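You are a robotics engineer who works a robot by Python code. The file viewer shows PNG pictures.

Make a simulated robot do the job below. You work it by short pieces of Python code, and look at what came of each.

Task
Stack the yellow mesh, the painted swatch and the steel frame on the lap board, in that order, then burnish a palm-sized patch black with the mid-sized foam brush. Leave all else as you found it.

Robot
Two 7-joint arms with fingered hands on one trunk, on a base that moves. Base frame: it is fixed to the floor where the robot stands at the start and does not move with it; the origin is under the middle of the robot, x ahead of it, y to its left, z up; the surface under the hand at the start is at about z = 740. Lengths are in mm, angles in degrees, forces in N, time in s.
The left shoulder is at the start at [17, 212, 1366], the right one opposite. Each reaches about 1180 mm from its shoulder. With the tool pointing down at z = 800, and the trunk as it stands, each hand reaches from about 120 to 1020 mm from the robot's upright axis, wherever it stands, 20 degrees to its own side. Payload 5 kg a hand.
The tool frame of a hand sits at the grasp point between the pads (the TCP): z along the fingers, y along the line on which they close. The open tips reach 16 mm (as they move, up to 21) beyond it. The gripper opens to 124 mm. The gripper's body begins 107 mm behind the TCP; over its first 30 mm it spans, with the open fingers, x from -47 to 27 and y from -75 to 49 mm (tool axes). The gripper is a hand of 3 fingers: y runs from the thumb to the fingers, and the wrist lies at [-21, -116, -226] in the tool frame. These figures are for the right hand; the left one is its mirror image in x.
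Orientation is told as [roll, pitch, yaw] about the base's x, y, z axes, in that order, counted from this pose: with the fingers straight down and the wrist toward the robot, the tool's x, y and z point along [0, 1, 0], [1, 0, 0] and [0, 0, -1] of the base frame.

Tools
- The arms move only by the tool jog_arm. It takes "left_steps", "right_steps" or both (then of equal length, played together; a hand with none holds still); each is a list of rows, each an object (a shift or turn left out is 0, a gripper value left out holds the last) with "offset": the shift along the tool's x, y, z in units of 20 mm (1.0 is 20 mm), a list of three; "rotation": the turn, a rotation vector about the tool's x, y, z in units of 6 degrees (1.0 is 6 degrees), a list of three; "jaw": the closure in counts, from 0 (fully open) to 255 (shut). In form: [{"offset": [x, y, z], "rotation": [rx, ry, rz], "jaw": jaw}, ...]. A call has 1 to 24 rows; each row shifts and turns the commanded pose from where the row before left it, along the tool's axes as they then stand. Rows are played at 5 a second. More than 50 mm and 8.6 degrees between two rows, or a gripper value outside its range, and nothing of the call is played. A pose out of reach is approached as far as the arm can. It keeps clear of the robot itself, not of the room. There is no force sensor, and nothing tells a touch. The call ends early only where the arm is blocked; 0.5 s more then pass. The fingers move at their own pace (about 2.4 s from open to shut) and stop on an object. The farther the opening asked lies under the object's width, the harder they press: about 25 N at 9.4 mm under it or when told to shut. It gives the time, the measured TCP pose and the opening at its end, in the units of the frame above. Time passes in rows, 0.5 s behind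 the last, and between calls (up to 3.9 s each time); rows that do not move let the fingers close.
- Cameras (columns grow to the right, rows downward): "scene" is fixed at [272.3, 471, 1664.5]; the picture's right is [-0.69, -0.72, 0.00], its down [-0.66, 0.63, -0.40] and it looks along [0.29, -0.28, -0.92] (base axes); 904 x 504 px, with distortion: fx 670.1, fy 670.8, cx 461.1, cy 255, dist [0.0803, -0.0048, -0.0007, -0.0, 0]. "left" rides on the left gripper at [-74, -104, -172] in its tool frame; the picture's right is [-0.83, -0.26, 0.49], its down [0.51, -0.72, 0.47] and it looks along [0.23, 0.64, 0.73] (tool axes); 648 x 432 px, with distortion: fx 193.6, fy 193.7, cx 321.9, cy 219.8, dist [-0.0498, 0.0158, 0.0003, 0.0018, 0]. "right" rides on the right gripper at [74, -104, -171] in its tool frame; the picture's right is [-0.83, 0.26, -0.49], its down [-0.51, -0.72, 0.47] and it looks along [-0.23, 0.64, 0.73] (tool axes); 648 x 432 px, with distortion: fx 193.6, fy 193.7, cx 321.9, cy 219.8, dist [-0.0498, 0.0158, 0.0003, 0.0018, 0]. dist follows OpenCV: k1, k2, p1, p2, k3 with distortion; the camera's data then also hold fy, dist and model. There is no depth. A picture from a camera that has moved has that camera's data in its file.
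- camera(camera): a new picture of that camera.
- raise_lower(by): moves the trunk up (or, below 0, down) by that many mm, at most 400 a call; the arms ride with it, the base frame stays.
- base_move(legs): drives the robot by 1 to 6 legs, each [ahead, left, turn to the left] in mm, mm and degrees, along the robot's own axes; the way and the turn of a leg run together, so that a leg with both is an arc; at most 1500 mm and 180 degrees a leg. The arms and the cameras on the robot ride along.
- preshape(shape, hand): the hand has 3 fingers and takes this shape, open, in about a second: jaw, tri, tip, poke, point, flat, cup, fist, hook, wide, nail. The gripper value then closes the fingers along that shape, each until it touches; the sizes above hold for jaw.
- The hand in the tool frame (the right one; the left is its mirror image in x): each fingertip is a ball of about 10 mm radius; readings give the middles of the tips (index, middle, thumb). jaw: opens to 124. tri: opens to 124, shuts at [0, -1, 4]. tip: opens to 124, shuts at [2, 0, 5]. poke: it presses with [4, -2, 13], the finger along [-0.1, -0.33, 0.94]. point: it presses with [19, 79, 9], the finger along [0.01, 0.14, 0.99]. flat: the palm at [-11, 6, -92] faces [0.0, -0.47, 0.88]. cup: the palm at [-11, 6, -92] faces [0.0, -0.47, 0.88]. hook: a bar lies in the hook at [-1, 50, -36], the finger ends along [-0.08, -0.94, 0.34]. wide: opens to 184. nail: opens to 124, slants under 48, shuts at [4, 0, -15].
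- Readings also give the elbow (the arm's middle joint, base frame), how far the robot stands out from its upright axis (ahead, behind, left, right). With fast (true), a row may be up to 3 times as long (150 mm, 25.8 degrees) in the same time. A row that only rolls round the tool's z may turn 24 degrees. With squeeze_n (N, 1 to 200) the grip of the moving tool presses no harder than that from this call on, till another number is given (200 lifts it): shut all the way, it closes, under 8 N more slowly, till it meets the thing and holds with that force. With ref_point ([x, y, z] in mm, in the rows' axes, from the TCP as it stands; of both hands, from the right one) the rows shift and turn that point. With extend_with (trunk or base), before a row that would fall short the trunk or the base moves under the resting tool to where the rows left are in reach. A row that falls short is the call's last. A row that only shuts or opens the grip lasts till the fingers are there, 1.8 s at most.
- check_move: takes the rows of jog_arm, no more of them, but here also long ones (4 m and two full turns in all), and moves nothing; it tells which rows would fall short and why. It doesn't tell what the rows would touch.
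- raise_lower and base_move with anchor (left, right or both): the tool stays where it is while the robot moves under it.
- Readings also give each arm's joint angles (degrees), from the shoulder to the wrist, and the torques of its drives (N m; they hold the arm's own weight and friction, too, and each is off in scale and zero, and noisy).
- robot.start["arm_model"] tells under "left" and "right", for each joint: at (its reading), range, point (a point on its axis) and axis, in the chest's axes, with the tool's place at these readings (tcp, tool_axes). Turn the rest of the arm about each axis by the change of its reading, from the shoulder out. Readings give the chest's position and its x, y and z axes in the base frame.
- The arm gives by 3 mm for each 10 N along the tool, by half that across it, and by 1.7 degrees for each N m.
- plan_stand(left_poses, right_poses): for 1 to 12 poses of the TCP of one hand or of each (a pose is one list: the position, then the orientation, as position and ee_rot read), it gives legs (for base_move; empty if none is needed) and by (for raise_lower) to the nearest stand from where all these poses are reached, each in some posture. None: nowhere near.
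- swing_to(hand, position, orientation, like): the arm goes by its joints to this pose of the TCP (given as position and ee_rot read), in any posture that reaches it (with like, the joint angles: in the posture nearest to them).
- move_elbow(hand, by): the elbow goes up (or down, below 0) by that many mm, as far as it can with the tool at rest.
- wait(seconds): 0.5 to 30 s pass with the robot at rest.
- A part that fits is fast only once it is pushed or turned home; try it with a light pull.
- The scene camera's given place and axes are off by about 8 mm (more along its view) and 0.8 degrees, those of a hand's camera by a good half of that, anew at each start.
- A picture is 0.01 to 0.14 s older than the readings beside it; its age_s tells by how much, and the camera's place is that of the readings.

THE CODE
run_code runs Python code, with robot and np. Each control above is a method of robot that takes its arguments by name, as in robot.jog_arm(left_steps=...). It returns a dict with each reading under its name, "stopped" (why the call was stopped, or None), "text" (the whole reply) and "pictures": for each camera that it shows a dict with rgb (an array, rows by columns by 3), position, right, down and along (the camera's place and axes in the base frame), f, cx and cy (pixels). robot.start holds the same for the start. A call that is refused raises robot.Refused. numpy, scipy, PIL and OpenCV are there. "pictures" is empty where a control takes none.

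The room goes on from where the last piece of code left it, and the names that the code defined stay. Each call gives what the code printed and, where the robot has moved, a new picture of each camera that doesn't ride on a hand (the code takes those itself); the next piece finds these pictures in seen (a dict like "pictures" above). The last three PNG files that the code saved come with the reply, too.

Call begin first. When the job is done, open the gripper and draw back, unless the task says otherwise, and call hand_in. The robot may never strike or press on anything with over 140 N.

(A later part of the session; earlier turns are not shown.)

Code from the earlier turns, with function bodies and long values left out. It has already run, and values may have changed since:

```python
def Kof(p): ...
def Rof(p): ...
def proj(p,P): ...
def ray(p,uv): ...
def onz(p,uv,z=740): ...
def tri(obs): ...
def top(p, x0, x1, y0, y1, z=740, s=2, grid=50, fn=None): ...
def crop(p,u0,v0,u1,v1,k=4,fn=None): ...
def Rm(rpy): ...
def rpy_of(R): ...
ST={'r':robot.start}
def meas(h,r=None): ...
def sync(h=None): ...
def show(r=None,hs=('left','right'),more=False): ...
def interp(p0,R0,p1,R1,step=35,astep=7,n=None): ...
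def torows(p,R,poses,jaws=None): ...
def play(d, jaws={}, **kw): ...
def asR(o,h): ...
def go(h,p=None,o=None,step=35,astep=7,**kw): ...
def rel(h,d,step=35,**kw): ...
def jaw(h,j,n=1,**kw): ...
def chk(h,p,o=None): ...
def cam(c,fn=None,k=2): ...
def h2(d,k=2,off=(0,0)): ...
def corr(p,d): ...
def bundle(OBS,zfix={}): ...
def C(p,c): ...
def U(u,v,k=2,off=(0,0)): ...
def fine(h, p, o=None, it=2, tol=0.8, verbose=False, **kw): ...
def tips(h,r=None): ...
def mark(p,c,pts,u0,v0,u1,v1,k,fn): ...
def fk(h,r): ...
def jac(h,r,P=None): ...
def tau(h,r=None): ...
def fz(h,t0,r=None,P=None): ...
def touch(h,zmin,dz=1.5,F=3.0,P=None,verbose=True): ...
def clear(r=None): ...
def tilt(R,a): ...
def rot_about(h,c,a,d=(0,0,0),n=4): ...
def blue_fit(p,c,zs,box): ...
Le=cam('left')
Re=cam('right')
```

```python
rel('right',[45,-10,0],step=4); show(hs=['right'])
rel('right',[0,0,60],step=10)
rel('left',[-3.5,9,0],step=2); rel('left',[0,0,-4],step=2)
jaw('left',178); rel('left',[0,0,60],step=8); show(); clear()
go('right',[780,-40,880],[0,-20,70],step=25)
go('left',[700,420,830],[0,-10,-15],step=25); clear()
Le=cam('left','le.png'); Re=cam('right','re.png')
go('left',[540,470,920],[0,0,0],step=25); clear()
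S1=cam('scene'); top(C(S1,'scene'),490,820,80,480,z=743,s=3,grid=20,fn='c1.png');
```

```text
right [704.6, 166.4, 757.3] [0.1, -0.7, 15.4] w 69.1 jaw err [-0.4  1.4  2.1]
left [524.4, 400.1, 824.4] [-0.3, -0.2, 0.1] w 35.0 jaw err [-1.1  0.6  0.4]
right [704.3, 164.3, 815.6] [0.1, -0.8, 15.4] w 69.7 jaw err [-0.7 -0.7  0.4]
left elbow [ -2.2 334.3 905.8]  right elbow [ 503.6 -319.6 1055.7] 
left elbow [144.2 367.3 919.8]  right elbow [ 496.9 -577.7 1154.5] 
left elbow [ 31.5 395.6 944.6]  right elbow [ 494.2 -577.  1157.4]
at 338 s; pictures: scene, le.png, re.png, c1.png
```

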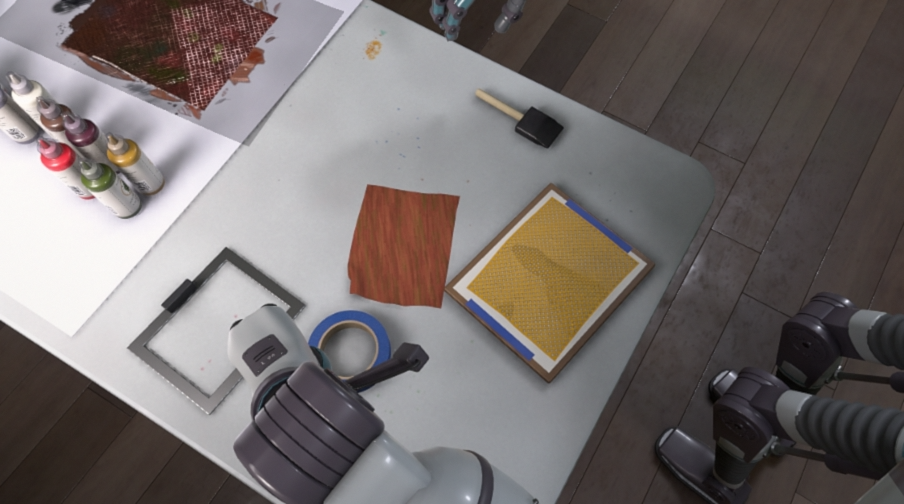

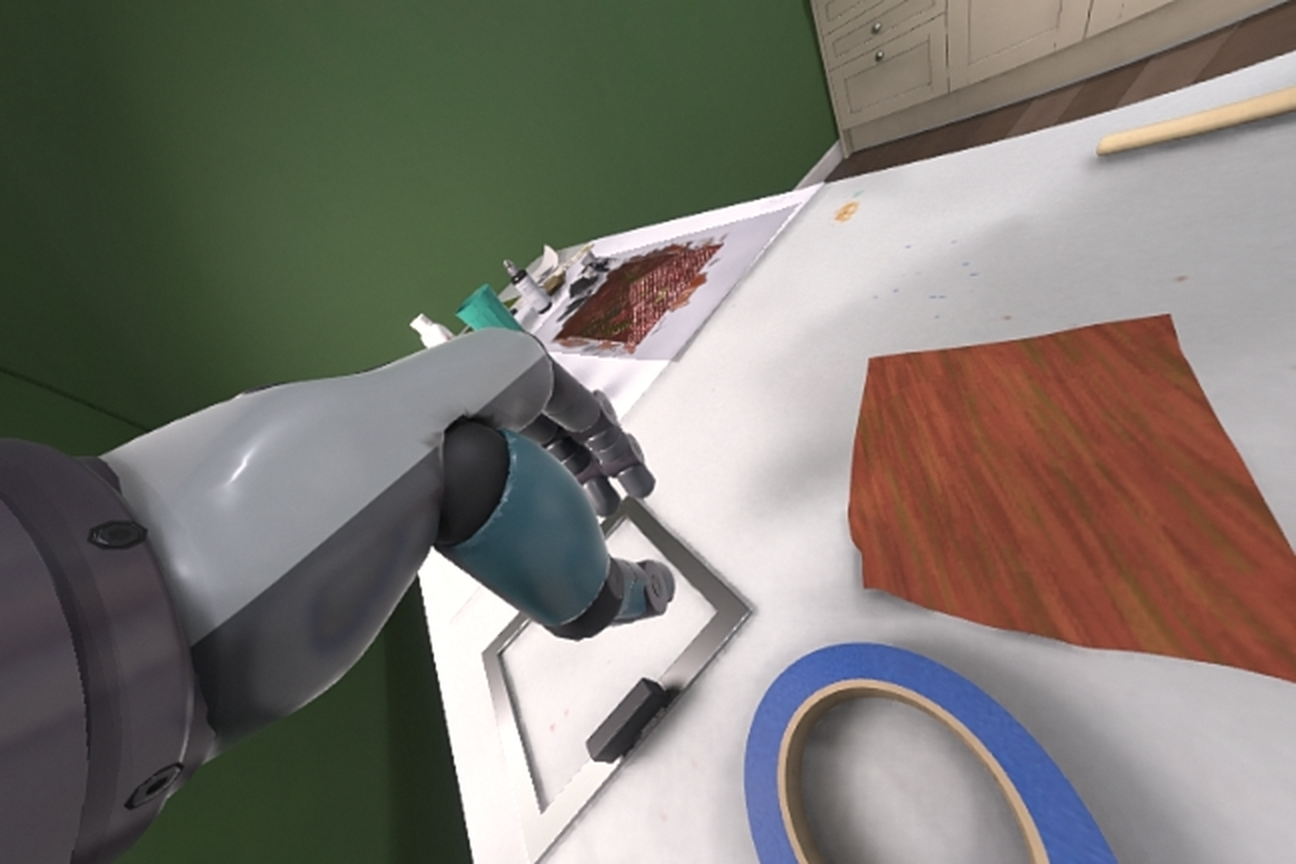

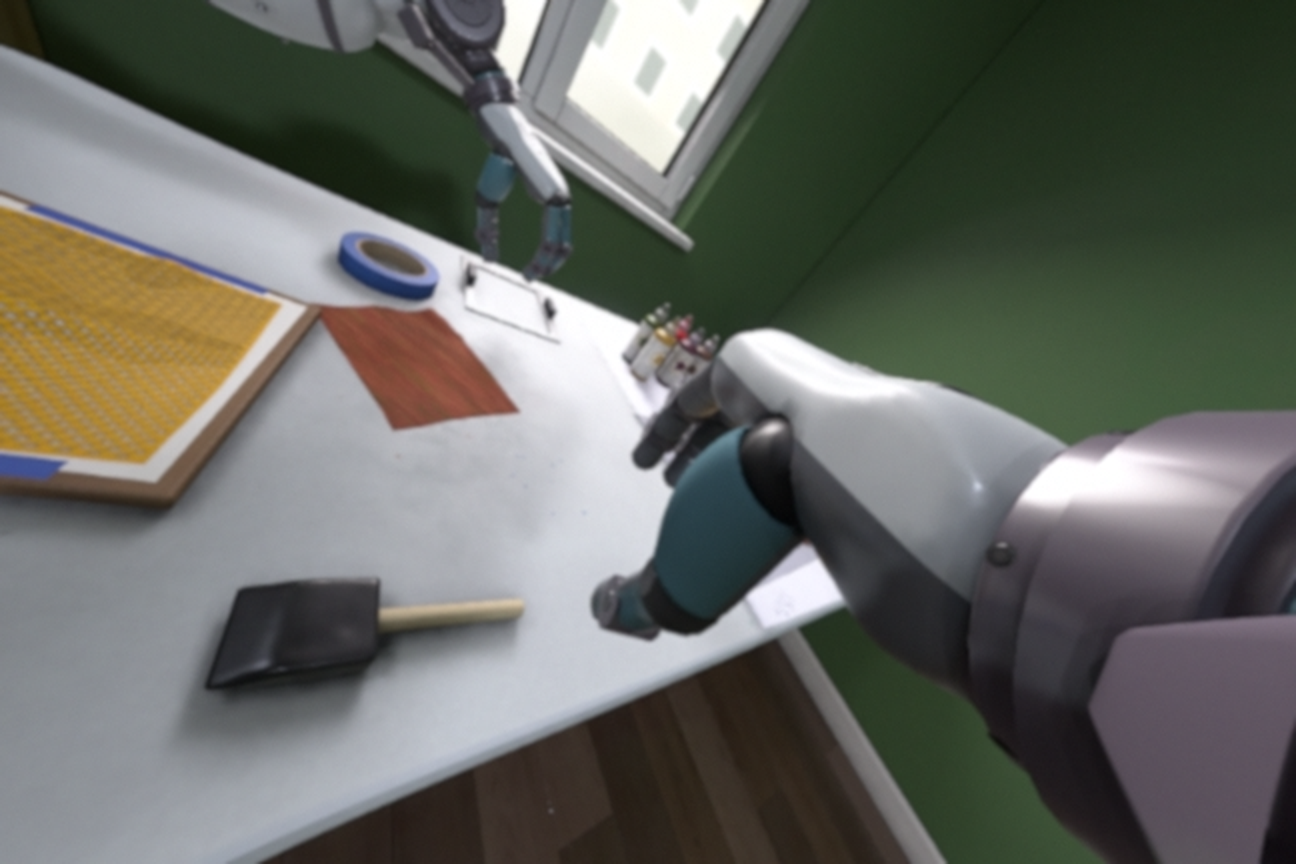

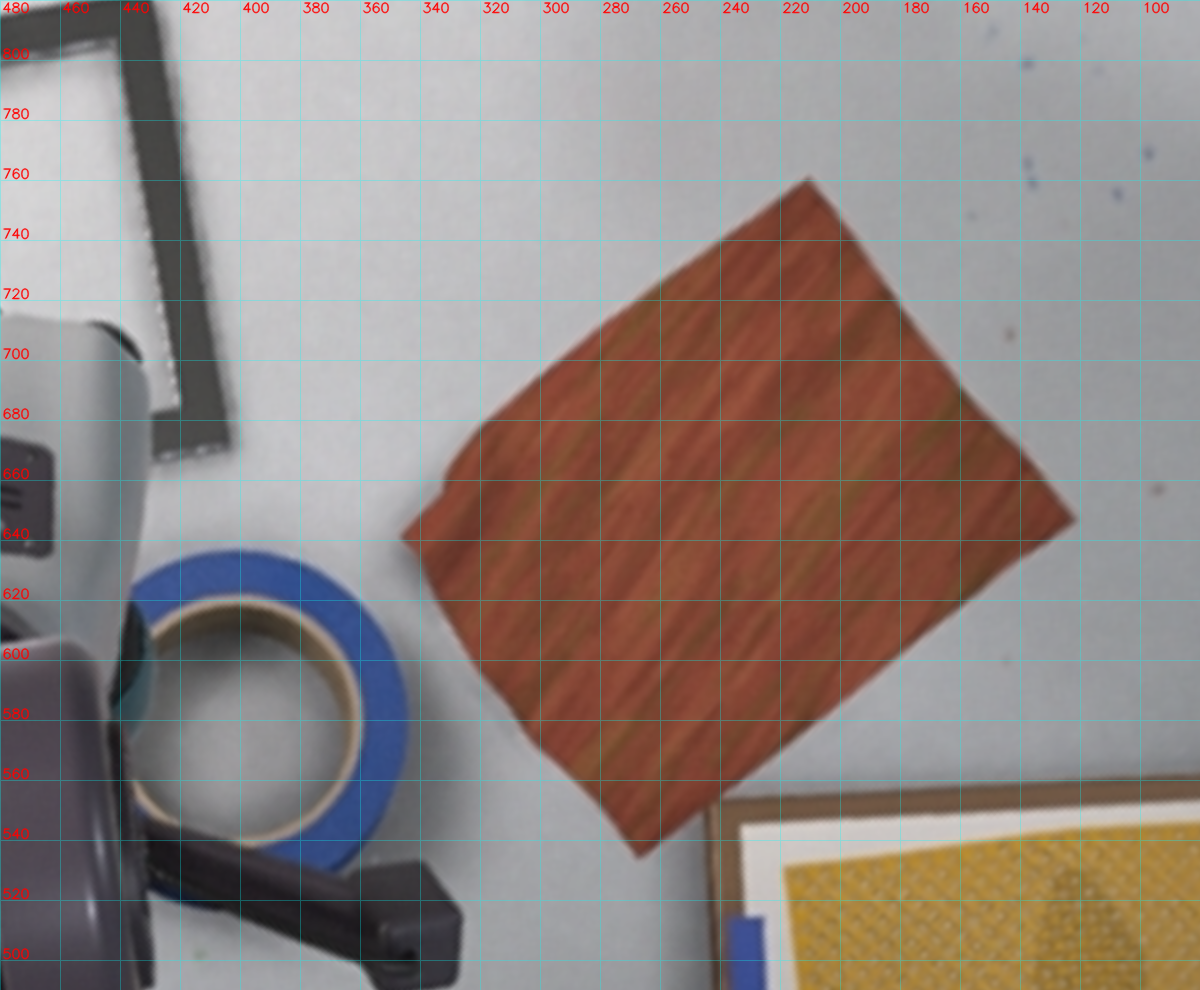

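```python
jaw('right',235)
r=robot.move_elbow(hand='right',by=-180); ST['r']=r
go('right',[650,30,850],[0,-30,20],step=25); clear()
jaw('left',100)
go('left',[620,320,860],[0,0,-35],step=25); clear()
fine('left',[646,238,795],tilt(Rm([0,0,-52]),-0.8),step=20,verbose=True); clear()
go('left',[646,238,768],step=6)
print(touch('left',749,F=4,dz=1.2)); show(hs=['left'],more=True)
Lb=cam('left'); crop(Lb,220,130,520,432,3,'c1.png'); Rb=cam('right','rb.png')
```

```text
left elbow [ 34.5 397.6 945.2]  right elbow [ 216.8 -397.   818.2] 
left elbow [115.  394.2 943.6]  right elbow [ 214.4 -397.9  822.1] 
  fine [ 0.  -1.5  1. ] 0.24
  fine [ 0.  -0.6 -0.7] 0.24
left elbow [157.5 368.1 924. ]  right elbow [ 217.2 -396.7  819.9] 
 z 764.4 [647.3, 239.0, 764.3] F 0.3
 z 763.2 [647.4, 238.8, 763.7] F -0.3
 z 762.0 [647.1, 239.7, 760.5] F -0.0
 z 760.8 [647.1, 240.2, 759.7] F 0.2
 z 759.6 [647.1, 240.2, 759.8] F -0.1
 z 758.4 [647.2, 239.1, 758.2] F 0.2
 z 757.2 [646.0, 239.1, 758.9] F -0.0
 z 756.0 [646.2, 238.9, 755.8] F 1.9
 z 754.8 [646.7, 239.4, 755.7] F 2.8
 z 753.6 [646.6, 239.4, 755.6] F 7.1
True
left [646.6, 239.4, 755.6] [-0.3, -0.7, -52.0] w 75.9 jaw err [0.6 1.4 2. ]
   q [28.8, 39.7, 0.9, 98.0, 68.1, -76.1, -47.6] tau [14.26, 22.86, 7.51, 8.94, 0.21, 0.07, -0.01] elb [153.2, 361.0, 918.1] tips [[-9.1, 47.2, 4.8], [15.8, 46.7, 4.4], [-0.4, -47.8, 4.7]]
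at 357 s; pictures: scene, c1.png, rb.png
```

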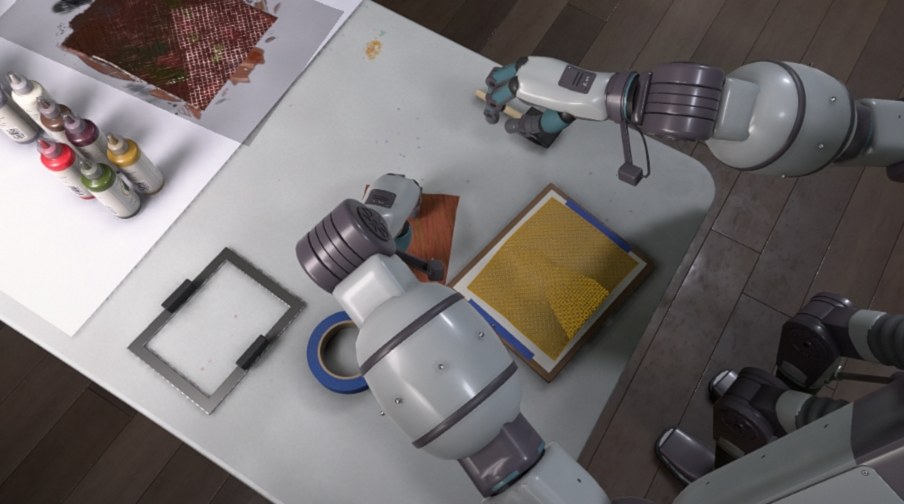

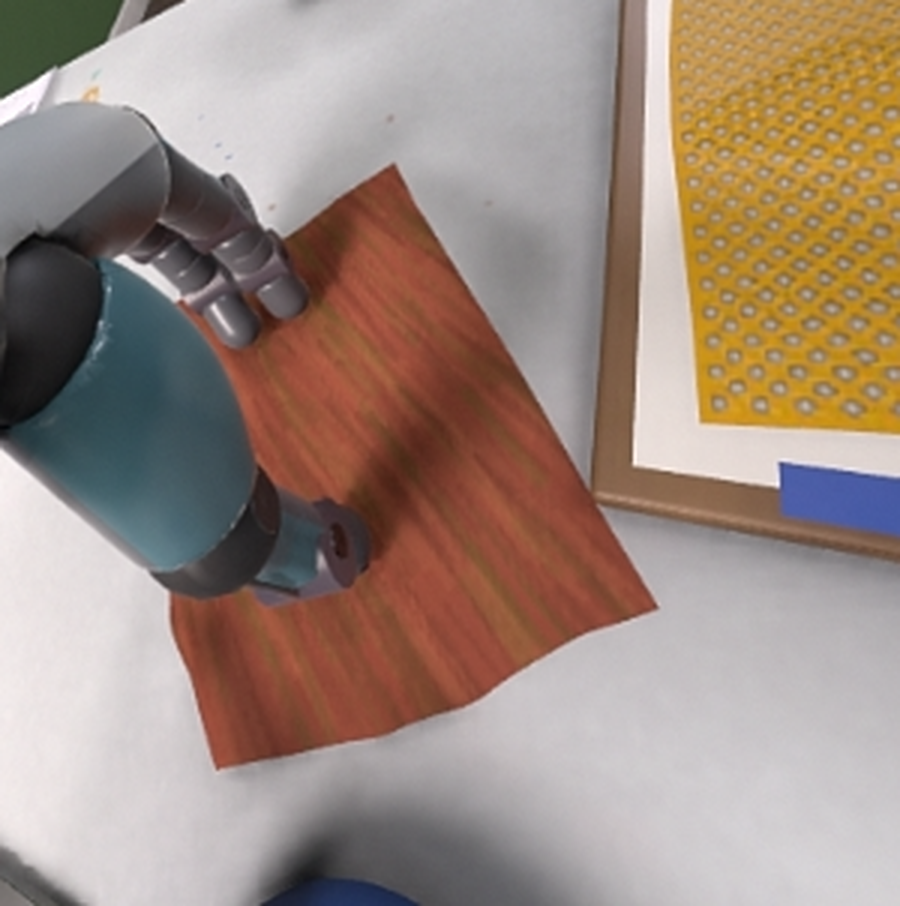

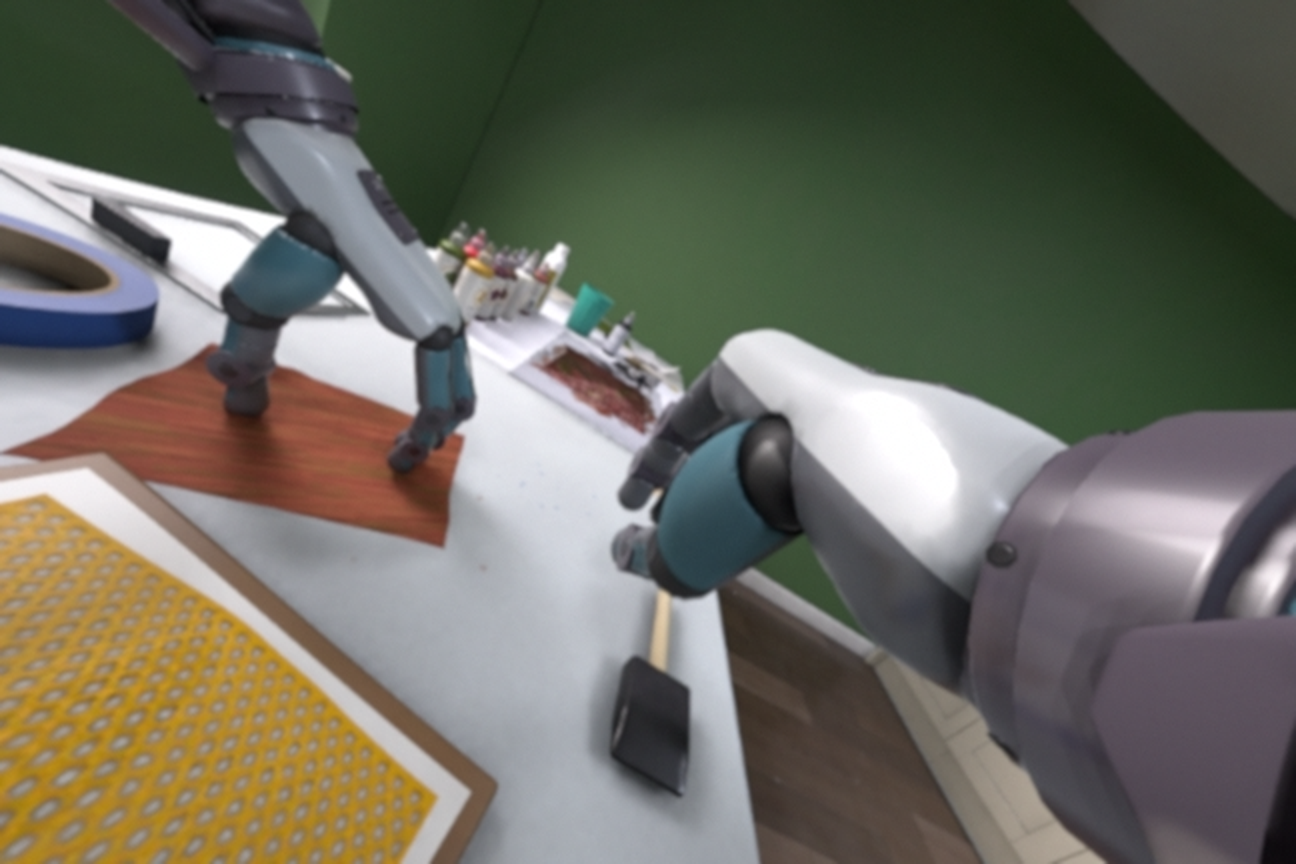

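```python
rel('left',[0,0,0.8])
jaw('left',140,squeeze_n=20); jaw('left',140,n=1); show(hs=['left'],more=True)
Rb=cam('right'); crop(Rb,0,100,300,320,3,'c3.png')
jaw('left',195); jaw('left',195,n=1); show(hs=['left'],more=True)
Lb=cam('left'); crop(Lb,220,130,520,432,3,'c1.png'); Rb=cam('right'); crop(Rb,0,100,300,320,4,'c2.png');
```

```text
left [646.9, 238.9, 755.7] [-0.3, -0.7, -52.0] w 53.7 jaw err [0.9 0.9 1.3]
   q [28.8, 39.6, 0.8, 98.0, 68.1, -76.1, -47.6] tau [16.04, 22.56, 8.26, 9.0, 0.42, 0.31, 0.04] elb [155.8, 361.3, 915.3] tips [[-8.3, 35.9, 5.3], [15.4, 36.8, 3.7], [0.3, -34.6, 2.9]]
left [647.5, 238.0, 757.2] [-0.4, -0.9, -52.0] w 29.0 jaw err [1.5 0.  2.8]
   q [28.8, 39.6, 0.9, 98.1, 68.2, -76.0, -47.6] tau [15.61, 23.25, 7.44, 9.52, 0.23, 0.07, 0.04] elb [153.6, 359.2, 913.0] tips [[-7.8, 24.2, 5.3], [16.3, 24.4, 3.4], [0.3, -25.8, 3.5]]
at 362 s; pictures: scene, c3.png, c1.png, c2.png
```

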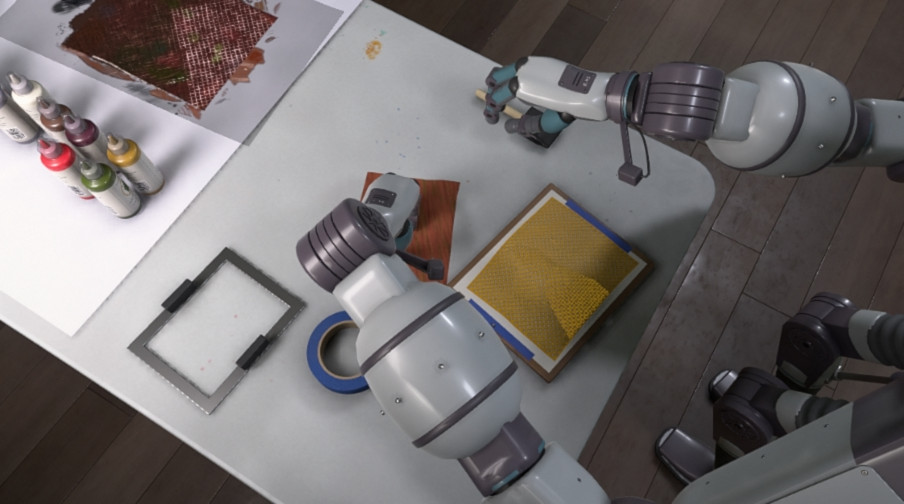

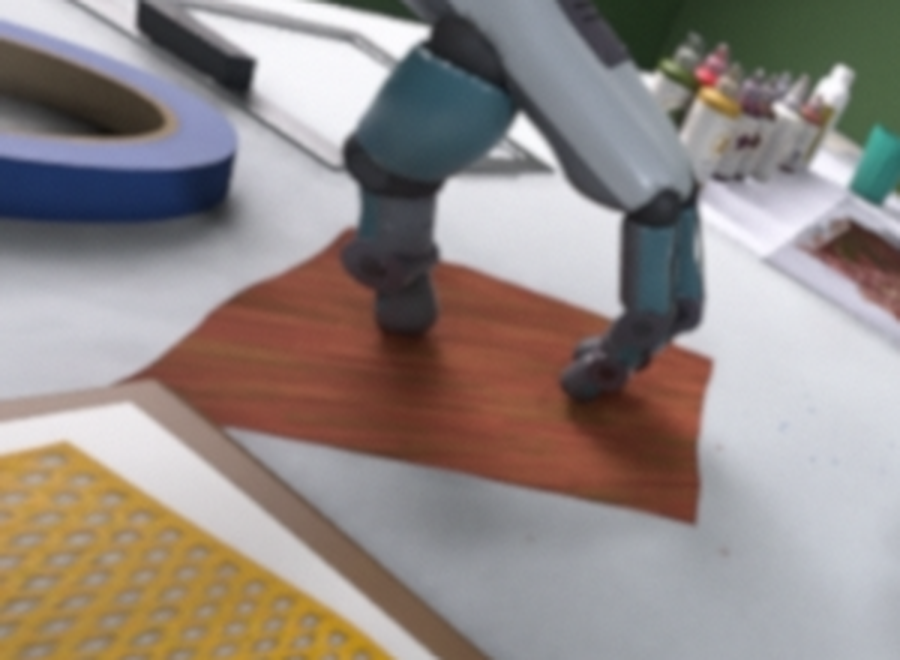

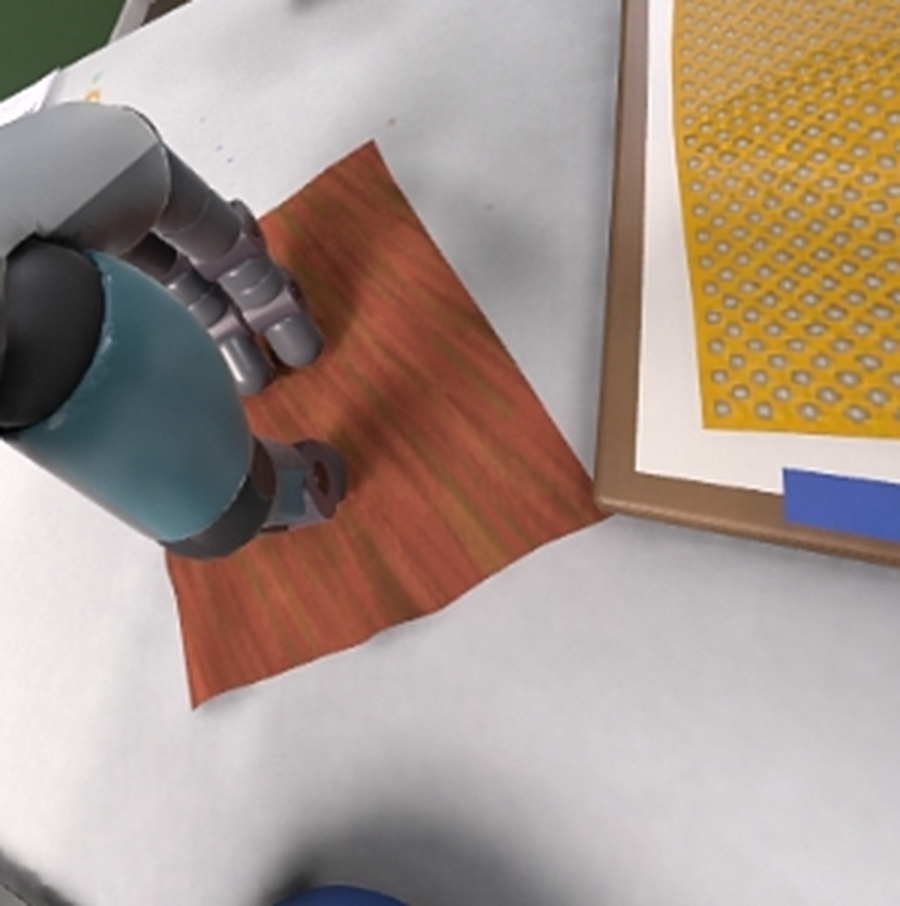

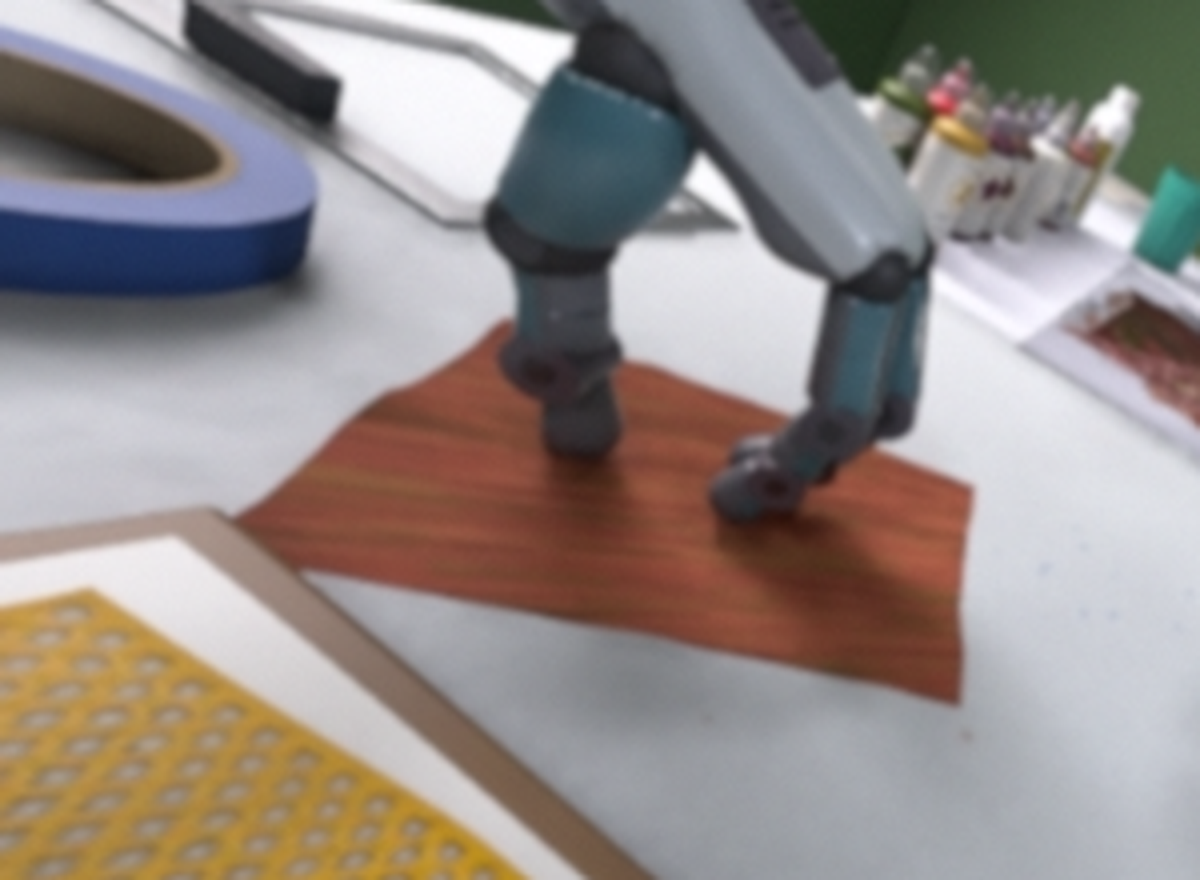

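```python
rel('left',[0,0,20],step=6); jaw('left',70)
go('left',[660,221,770],tilt(Rm([0,0,-52]),0.2),step=6)
go('left',[660,221,762],step=3)
print(touch('left',748,F=9,dz=1.2)); show(hs=['left'],more=True)
jaw('left',105,squeeze_n=25); jaw('left',105,n=1); show(hs=['left'],more=True)
Lb=cam('left'); crop(Lb,220,130,520,432,3,'c1.png'); Rb=cam('right'); crop(Rb,0,100,300,320,4,'c2.png');
```

```text
z 758.4 [659.7, 220.1, 757.7] F -0.3
 z 757.2 [659.7, 222.0, 756.6] F -0.4
 z 756.0 [658.8, 220.9, 757.1] F -0.1
 z 754.8 [659.1, 220.5, 755.2] F 1.3
 z 753.6 [659.2, 220.4, 755.3] F 4.4
 z 752.4 [659.4, 220.3, 754.9] F 7.7
 z 751.2 [659.5, 220.3, 754.7] F 9.7
True
left [659.5, 220.3, 754.7] [-0.2, -0.6, -52.0] w 87.9 jaw err [-0.5 -0.7  3.5]
   q [31.1, 38.3, -1.1, 97.4, 66.3, -76.2, -46.4] tau [14.12, 20.94, 6.05, 7.89, -0.13, -0.12, 0.1] elb [168.3, 350.0, 909.3] tips [[-7.9, 53.6, 5.1], [15.1, 54.4, 5.3], [0.0, -55.8, 3.4]]
left [660.7, 220.5, 755.7] [-0.1, -0.2, -52.0] w 49.3 jaw err [ 0.7 -0.5  4.5]
   q [31.3, 38.3, -1.4, 97.5, 66.0, -76.4, -46.0] tau [13.53, 20.78, 6.57, 7.1, -0.33, -0.45, -0.1] elb [166.8, 350.8, 909.0] tips [[-8.3, 33.1, 5.4], [14.8, 36.3, 4.2], [-1.6, -30.7, 2.7]]
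at 373 s; pictures: scene, c1.png, c2.png
```

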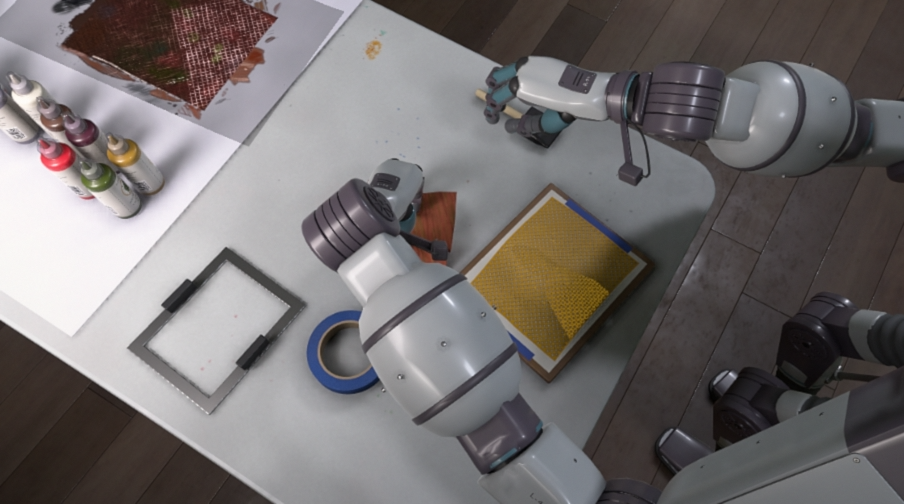

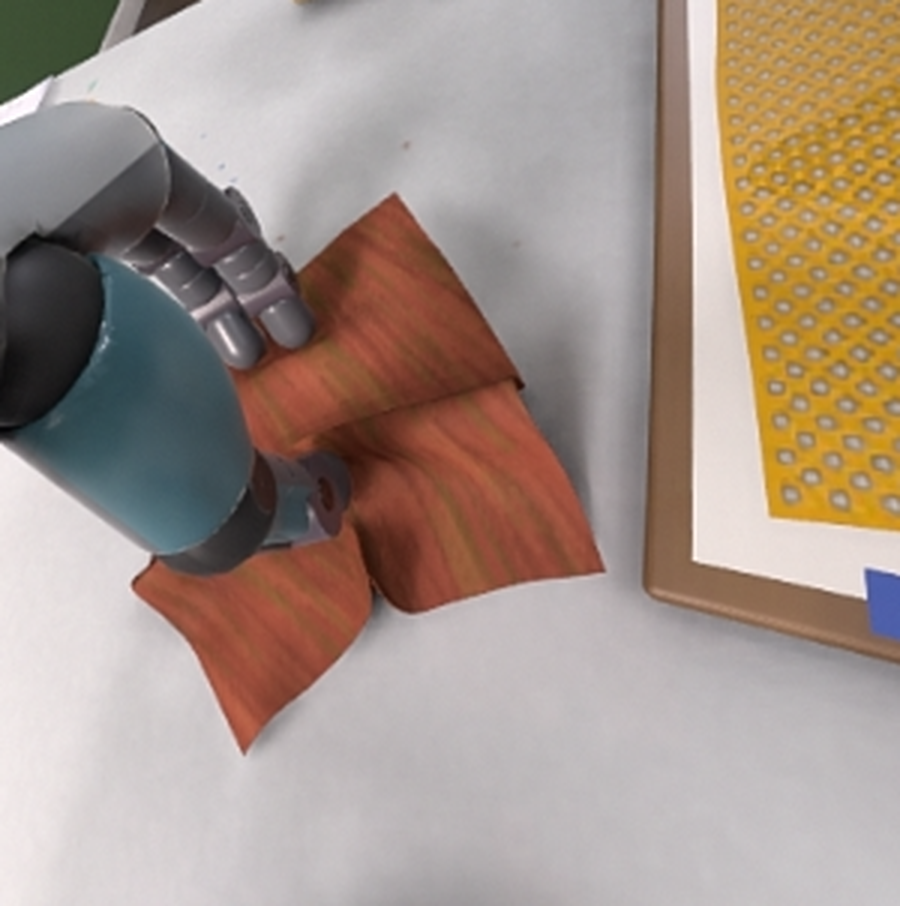

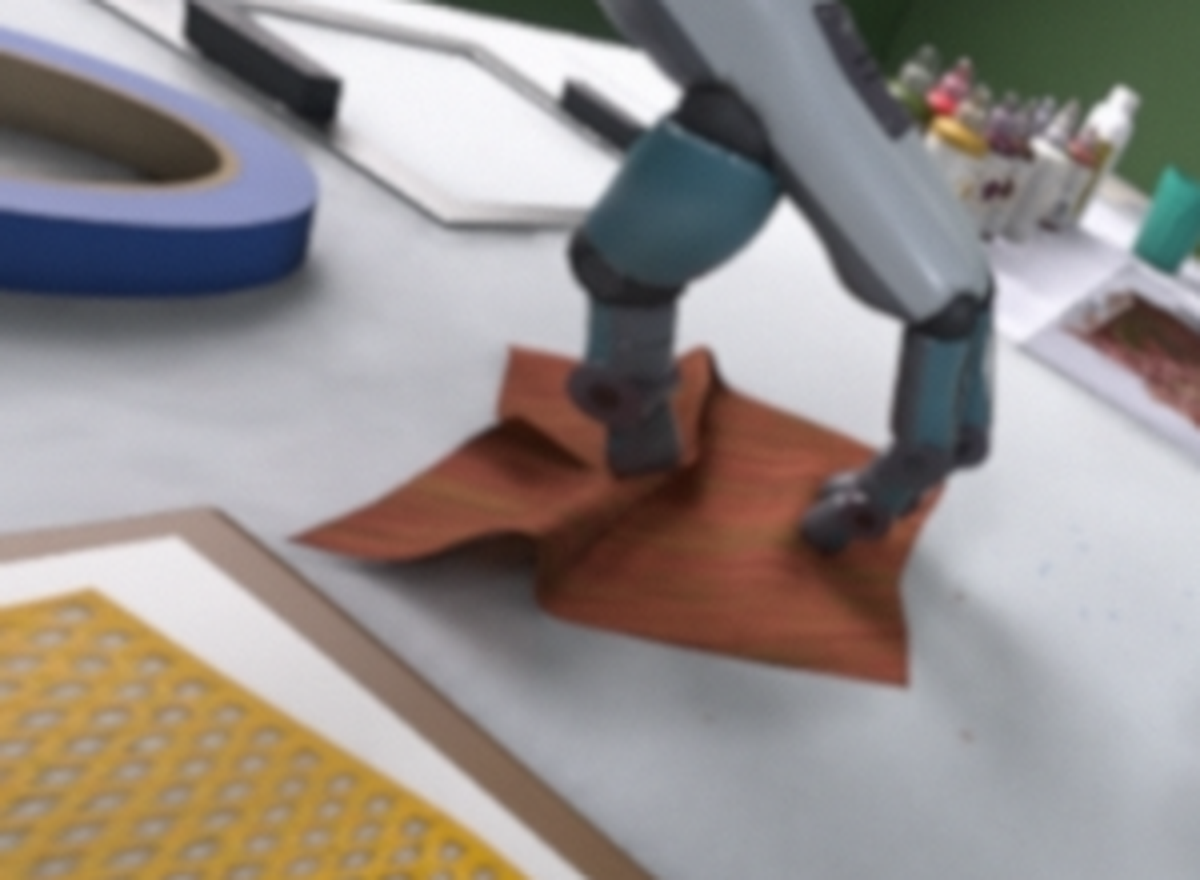

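```python
rel('left',[0,0,1.5])
jaw('left',85); jaw('left',85,n=1); show(hs=['left'],more=True)
Lb=cam('left'); crop(Lb,220,130,520,432,3,'c1.png'); Rb=cam('right'); crop(Rb,0,100,300,320,4,'c2.png');
```

```text
left [660.4, 221.1, 756.0] [-0.3, 0.0, -52.0] w 70.8 jaw err [0.4 0.1 3.3]
   q [31.4, 38.4, -1.6, 97.6, 65.8, -76.6, -45.8] tau [15.55, 21.6, 7.22, 8.03, 0.12, 0.04, -0.05] elb [170.6, 347.3, 909.9] tips [[-7.7, 46.3, 4.6], [15.6, 45.5, 4.2], [0.6, -43.9, 4.1]]
at 376 s; pictures: scene, c1.png, c2.png
```

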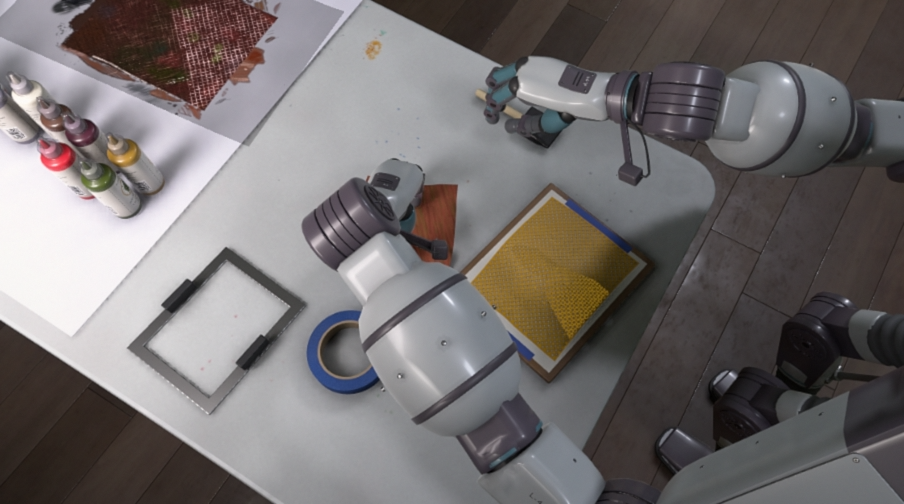

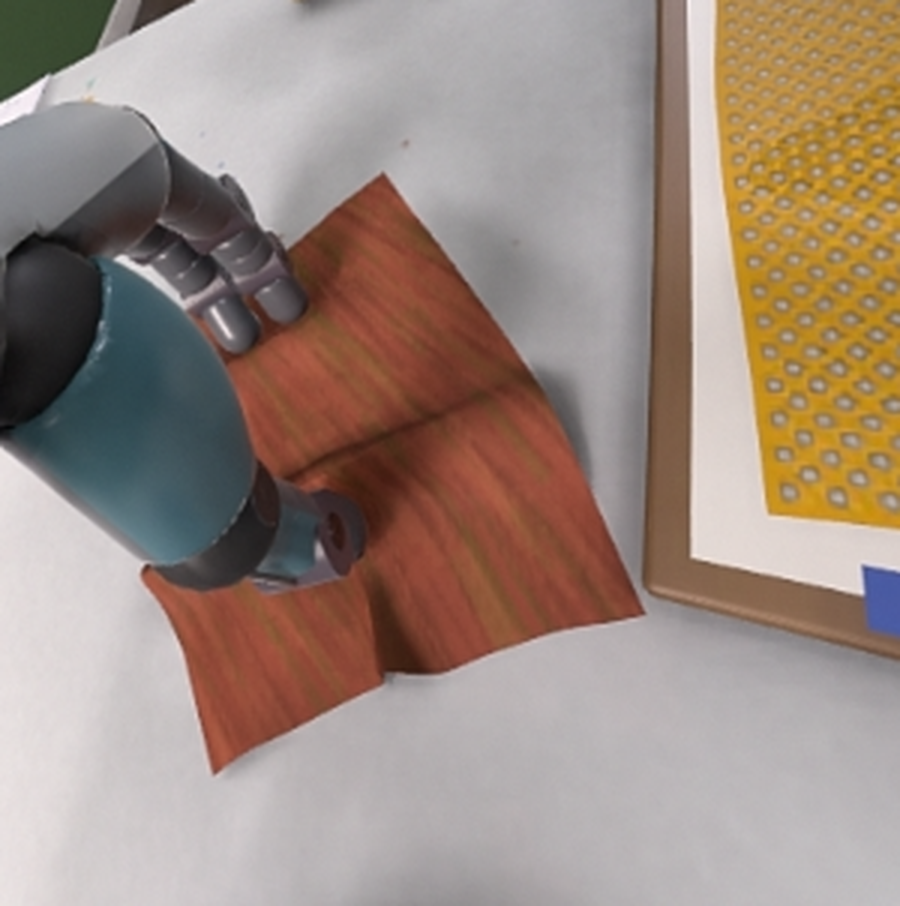

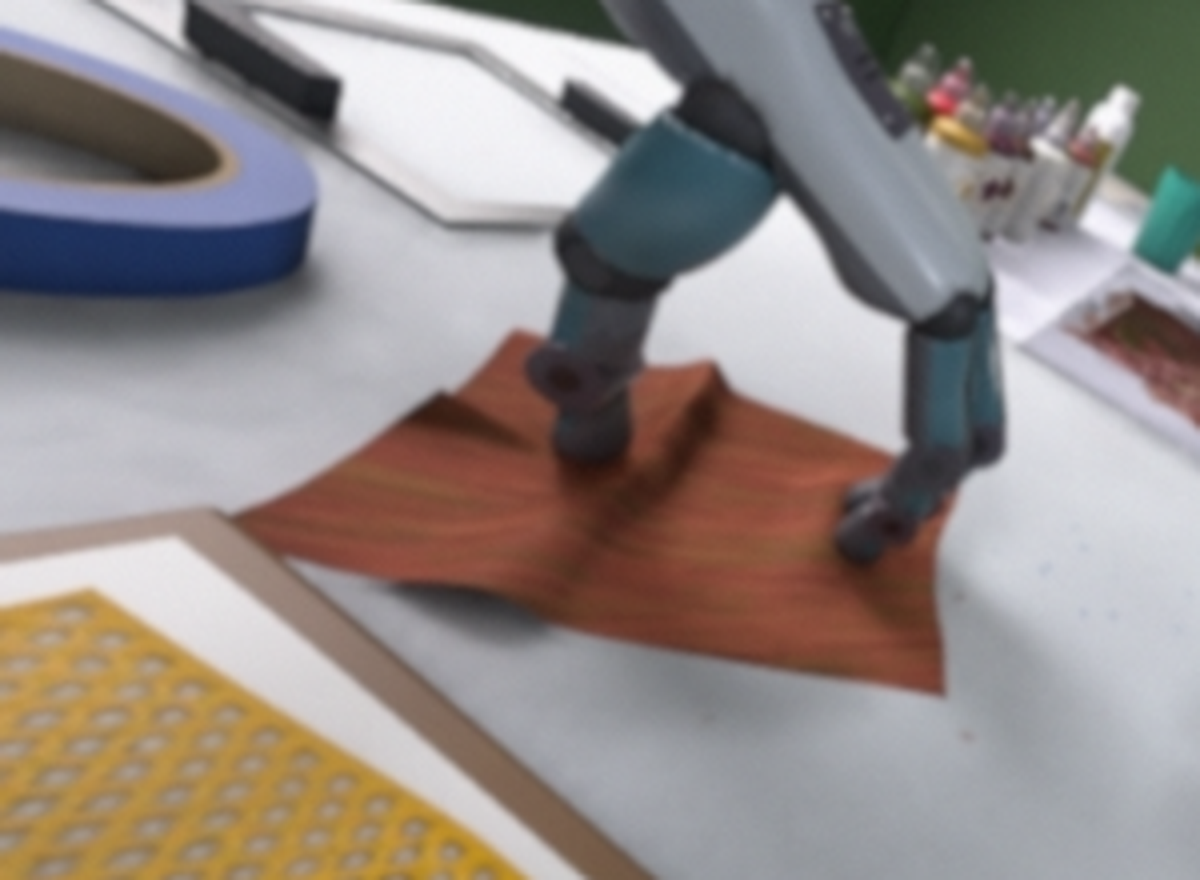

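```python
jaw('left',65); jaw('left',65,n=1); show(hs=['left'])
rel('left',[0,0,50],step=8)
Lb=cam('left'); crop(Lb,220,130,520,432,3,'c1.png'); Rb=cam('right'); crop(Rb,0,100,300,320,4,'c2.png')
go('left',[600,400,900],[0,0,-20],step=25); clear()
S1=cam('scene'); top(C(S1,'scene'),520,820,60,400,z=743,s=3,grid=20,fn='c3.png');
```

```text
left [660.6, 220.6, 756.7] [0.0, -0.2, -52.0] w 78.9 jaw err [ 0.6 -0.4  4. ]
left elbow [ 91.  413.5 958.2]  right elbow [ 218.5 -397.6  820.4]
at 382 s; pictures: scene, c1.png, c2.png, c3.png
```

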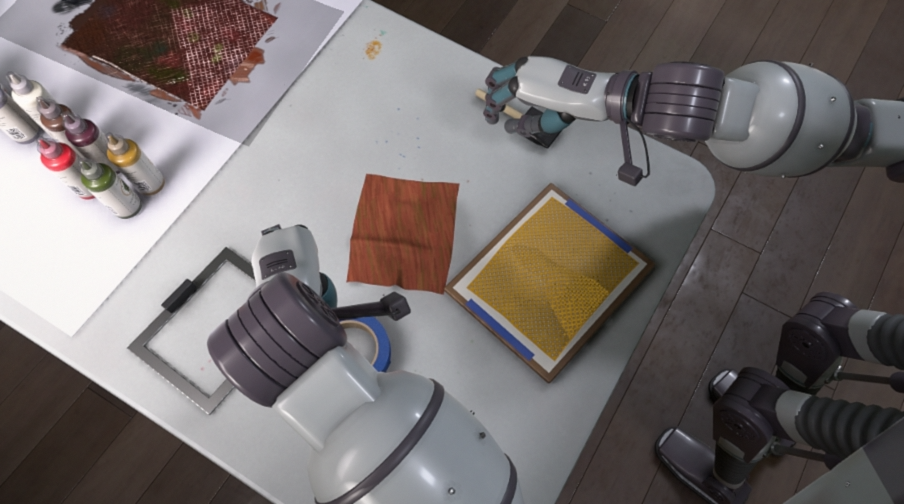

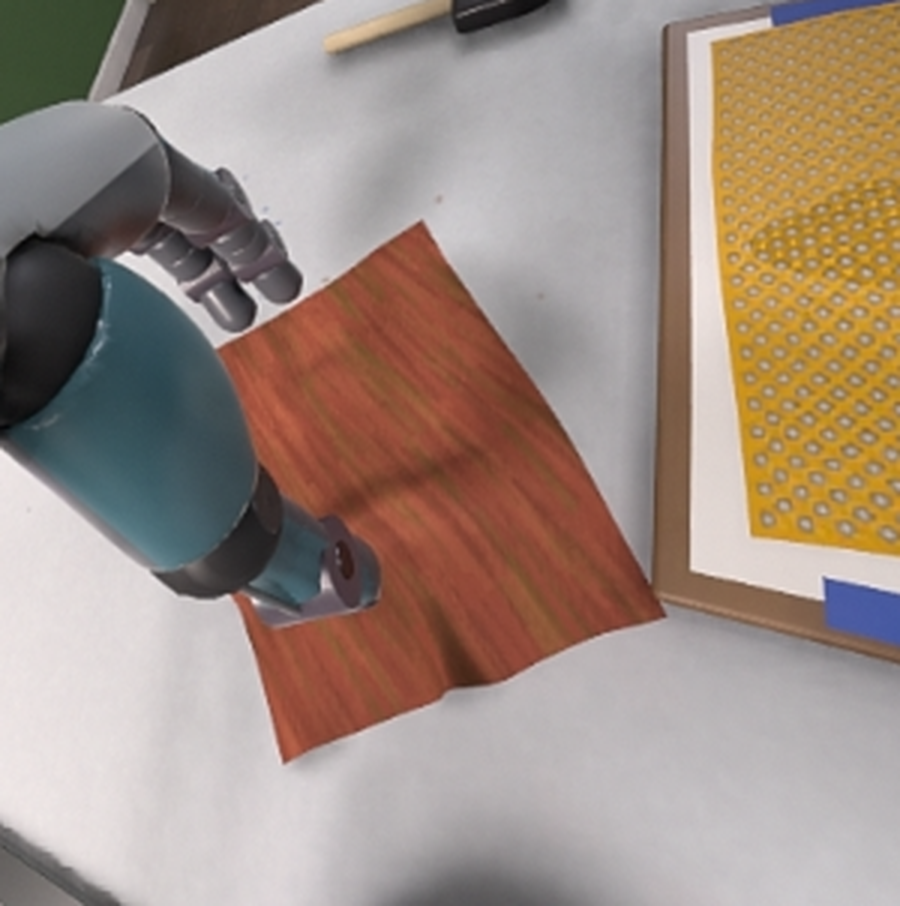

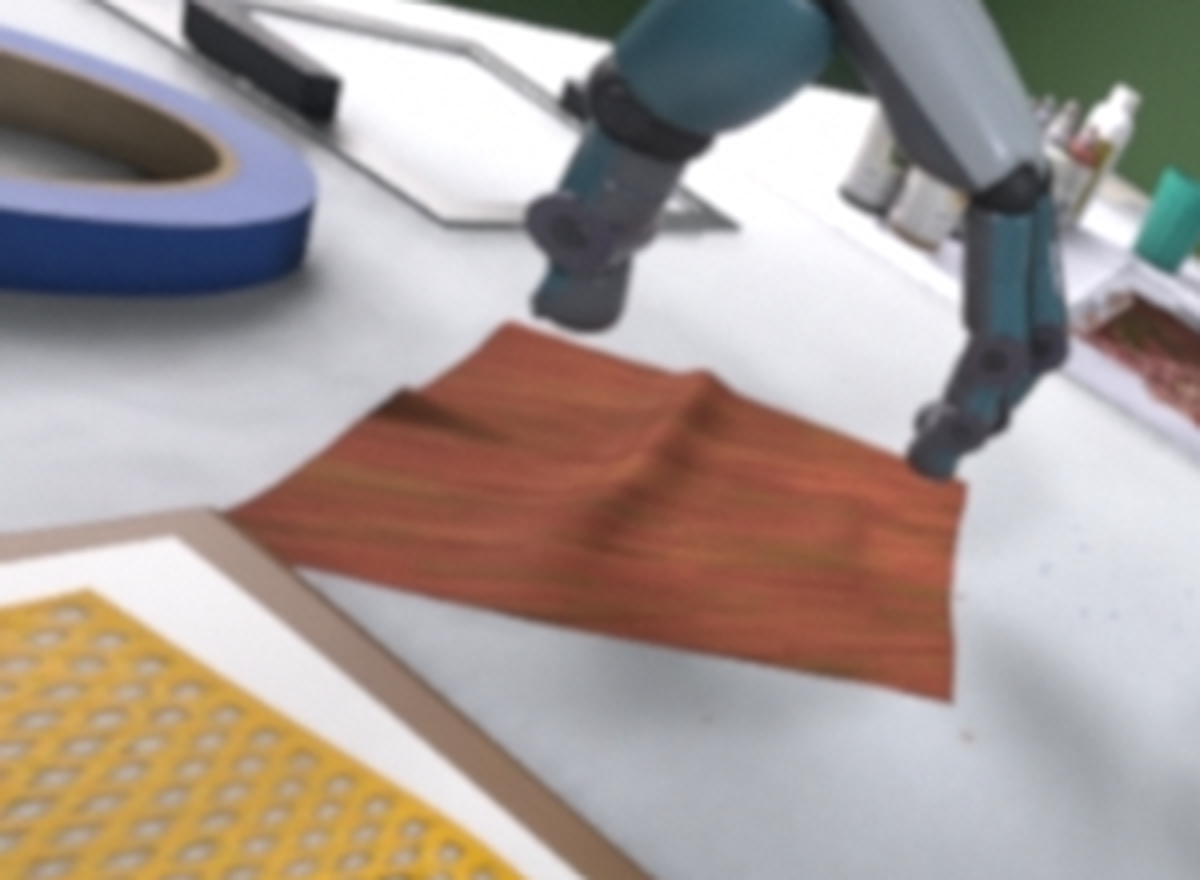

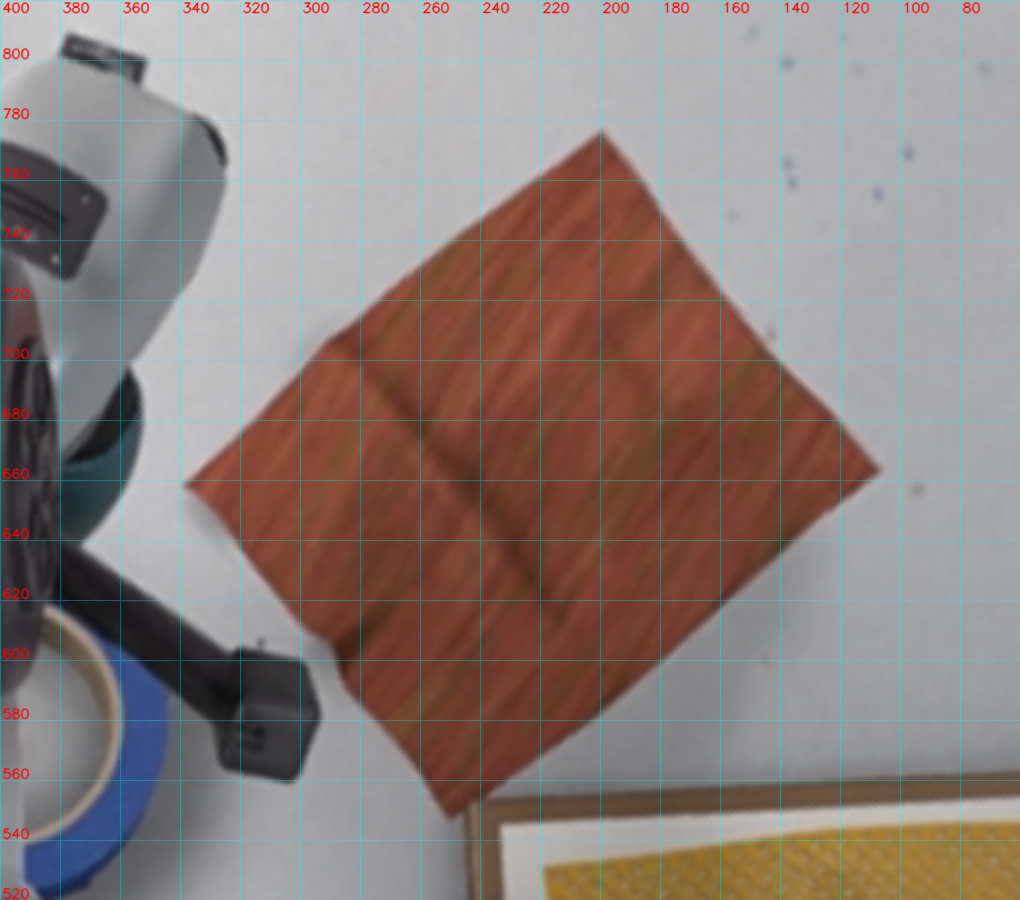

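```python
go('right',[640,-20,870],[0,-30,35],step=25); 
jaw('left',150)
go('left',[618,300,850],[0,0,15],step=25); clear()
fine('left',[617,276,790],tilt(Rm([0,0,39]),0),step=20,verbose=True); clear()
go('left',[617,276,766],step=6)
print(touch('left',749,F=6,dz=1.2)); show(hs=['left'],more=True); clear()
Lb=cam('left'); crop(Lb,220,130,520,432,3,'c1.png'); Rb=cam('right','rb.png')
```

```text
left elbow [102.8 322.8 882.8]  right elbow [ 251.5 -509.1  853.2] 
  fine [ 0.9  2.5 -0.6] 0.46
  fine [-0.7 -1.2 -0.1] 0.24
left elbow [105.1 250.4 842.4]  right elbow [ 251.5 -509.1  853.2] 
 z 762.4 [617.5, 273.9, 762.3] F -0.0
 z 761.2 [616.3, 274.5, 761.8] F -0.0
 z 760.0 [617.3, 276.6, 761.2] F 0.4
 z 758.8 [616.8, 274.3, 759.0] F 0.1
 z 757.6 [618.0, 274.6, 756.7] F 0.1
 z 756.4 [616.2, 273.9, 756.4] F 1.1
 z 755.2 [616.5, 274.2, 757.0] F 3.0
 z 754.0 [616.9, 274.6, 755.4] F 4.3
 z 752.8 [615.9, 275.4, 756.7] F 7.9
True
left [615.9, 275.4, 756.7] [0.3, -0.3, 38.7] w 49.6 jaw err [-1.1 -0.6  3.9]
   q [20.5, 22.3, 6.3, 116.0, -0.3, -85.2, 39.3] tau [9.74, 14.14, 3.6, 9.82, -0.32, 0.19, -0.13] elb [97.1, 240.1, 835.7] tips [[-7.3, 34.5, 4.6], [16.0, 35.5, 5.0], [-0.2, -35.8, 3.7]]
left elbow [ 97.1 240.1 835.7]  right elbow [ 254.1 -512.5  857.1]
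at 396 s; pictures: scene, c1.png, rb.png
```

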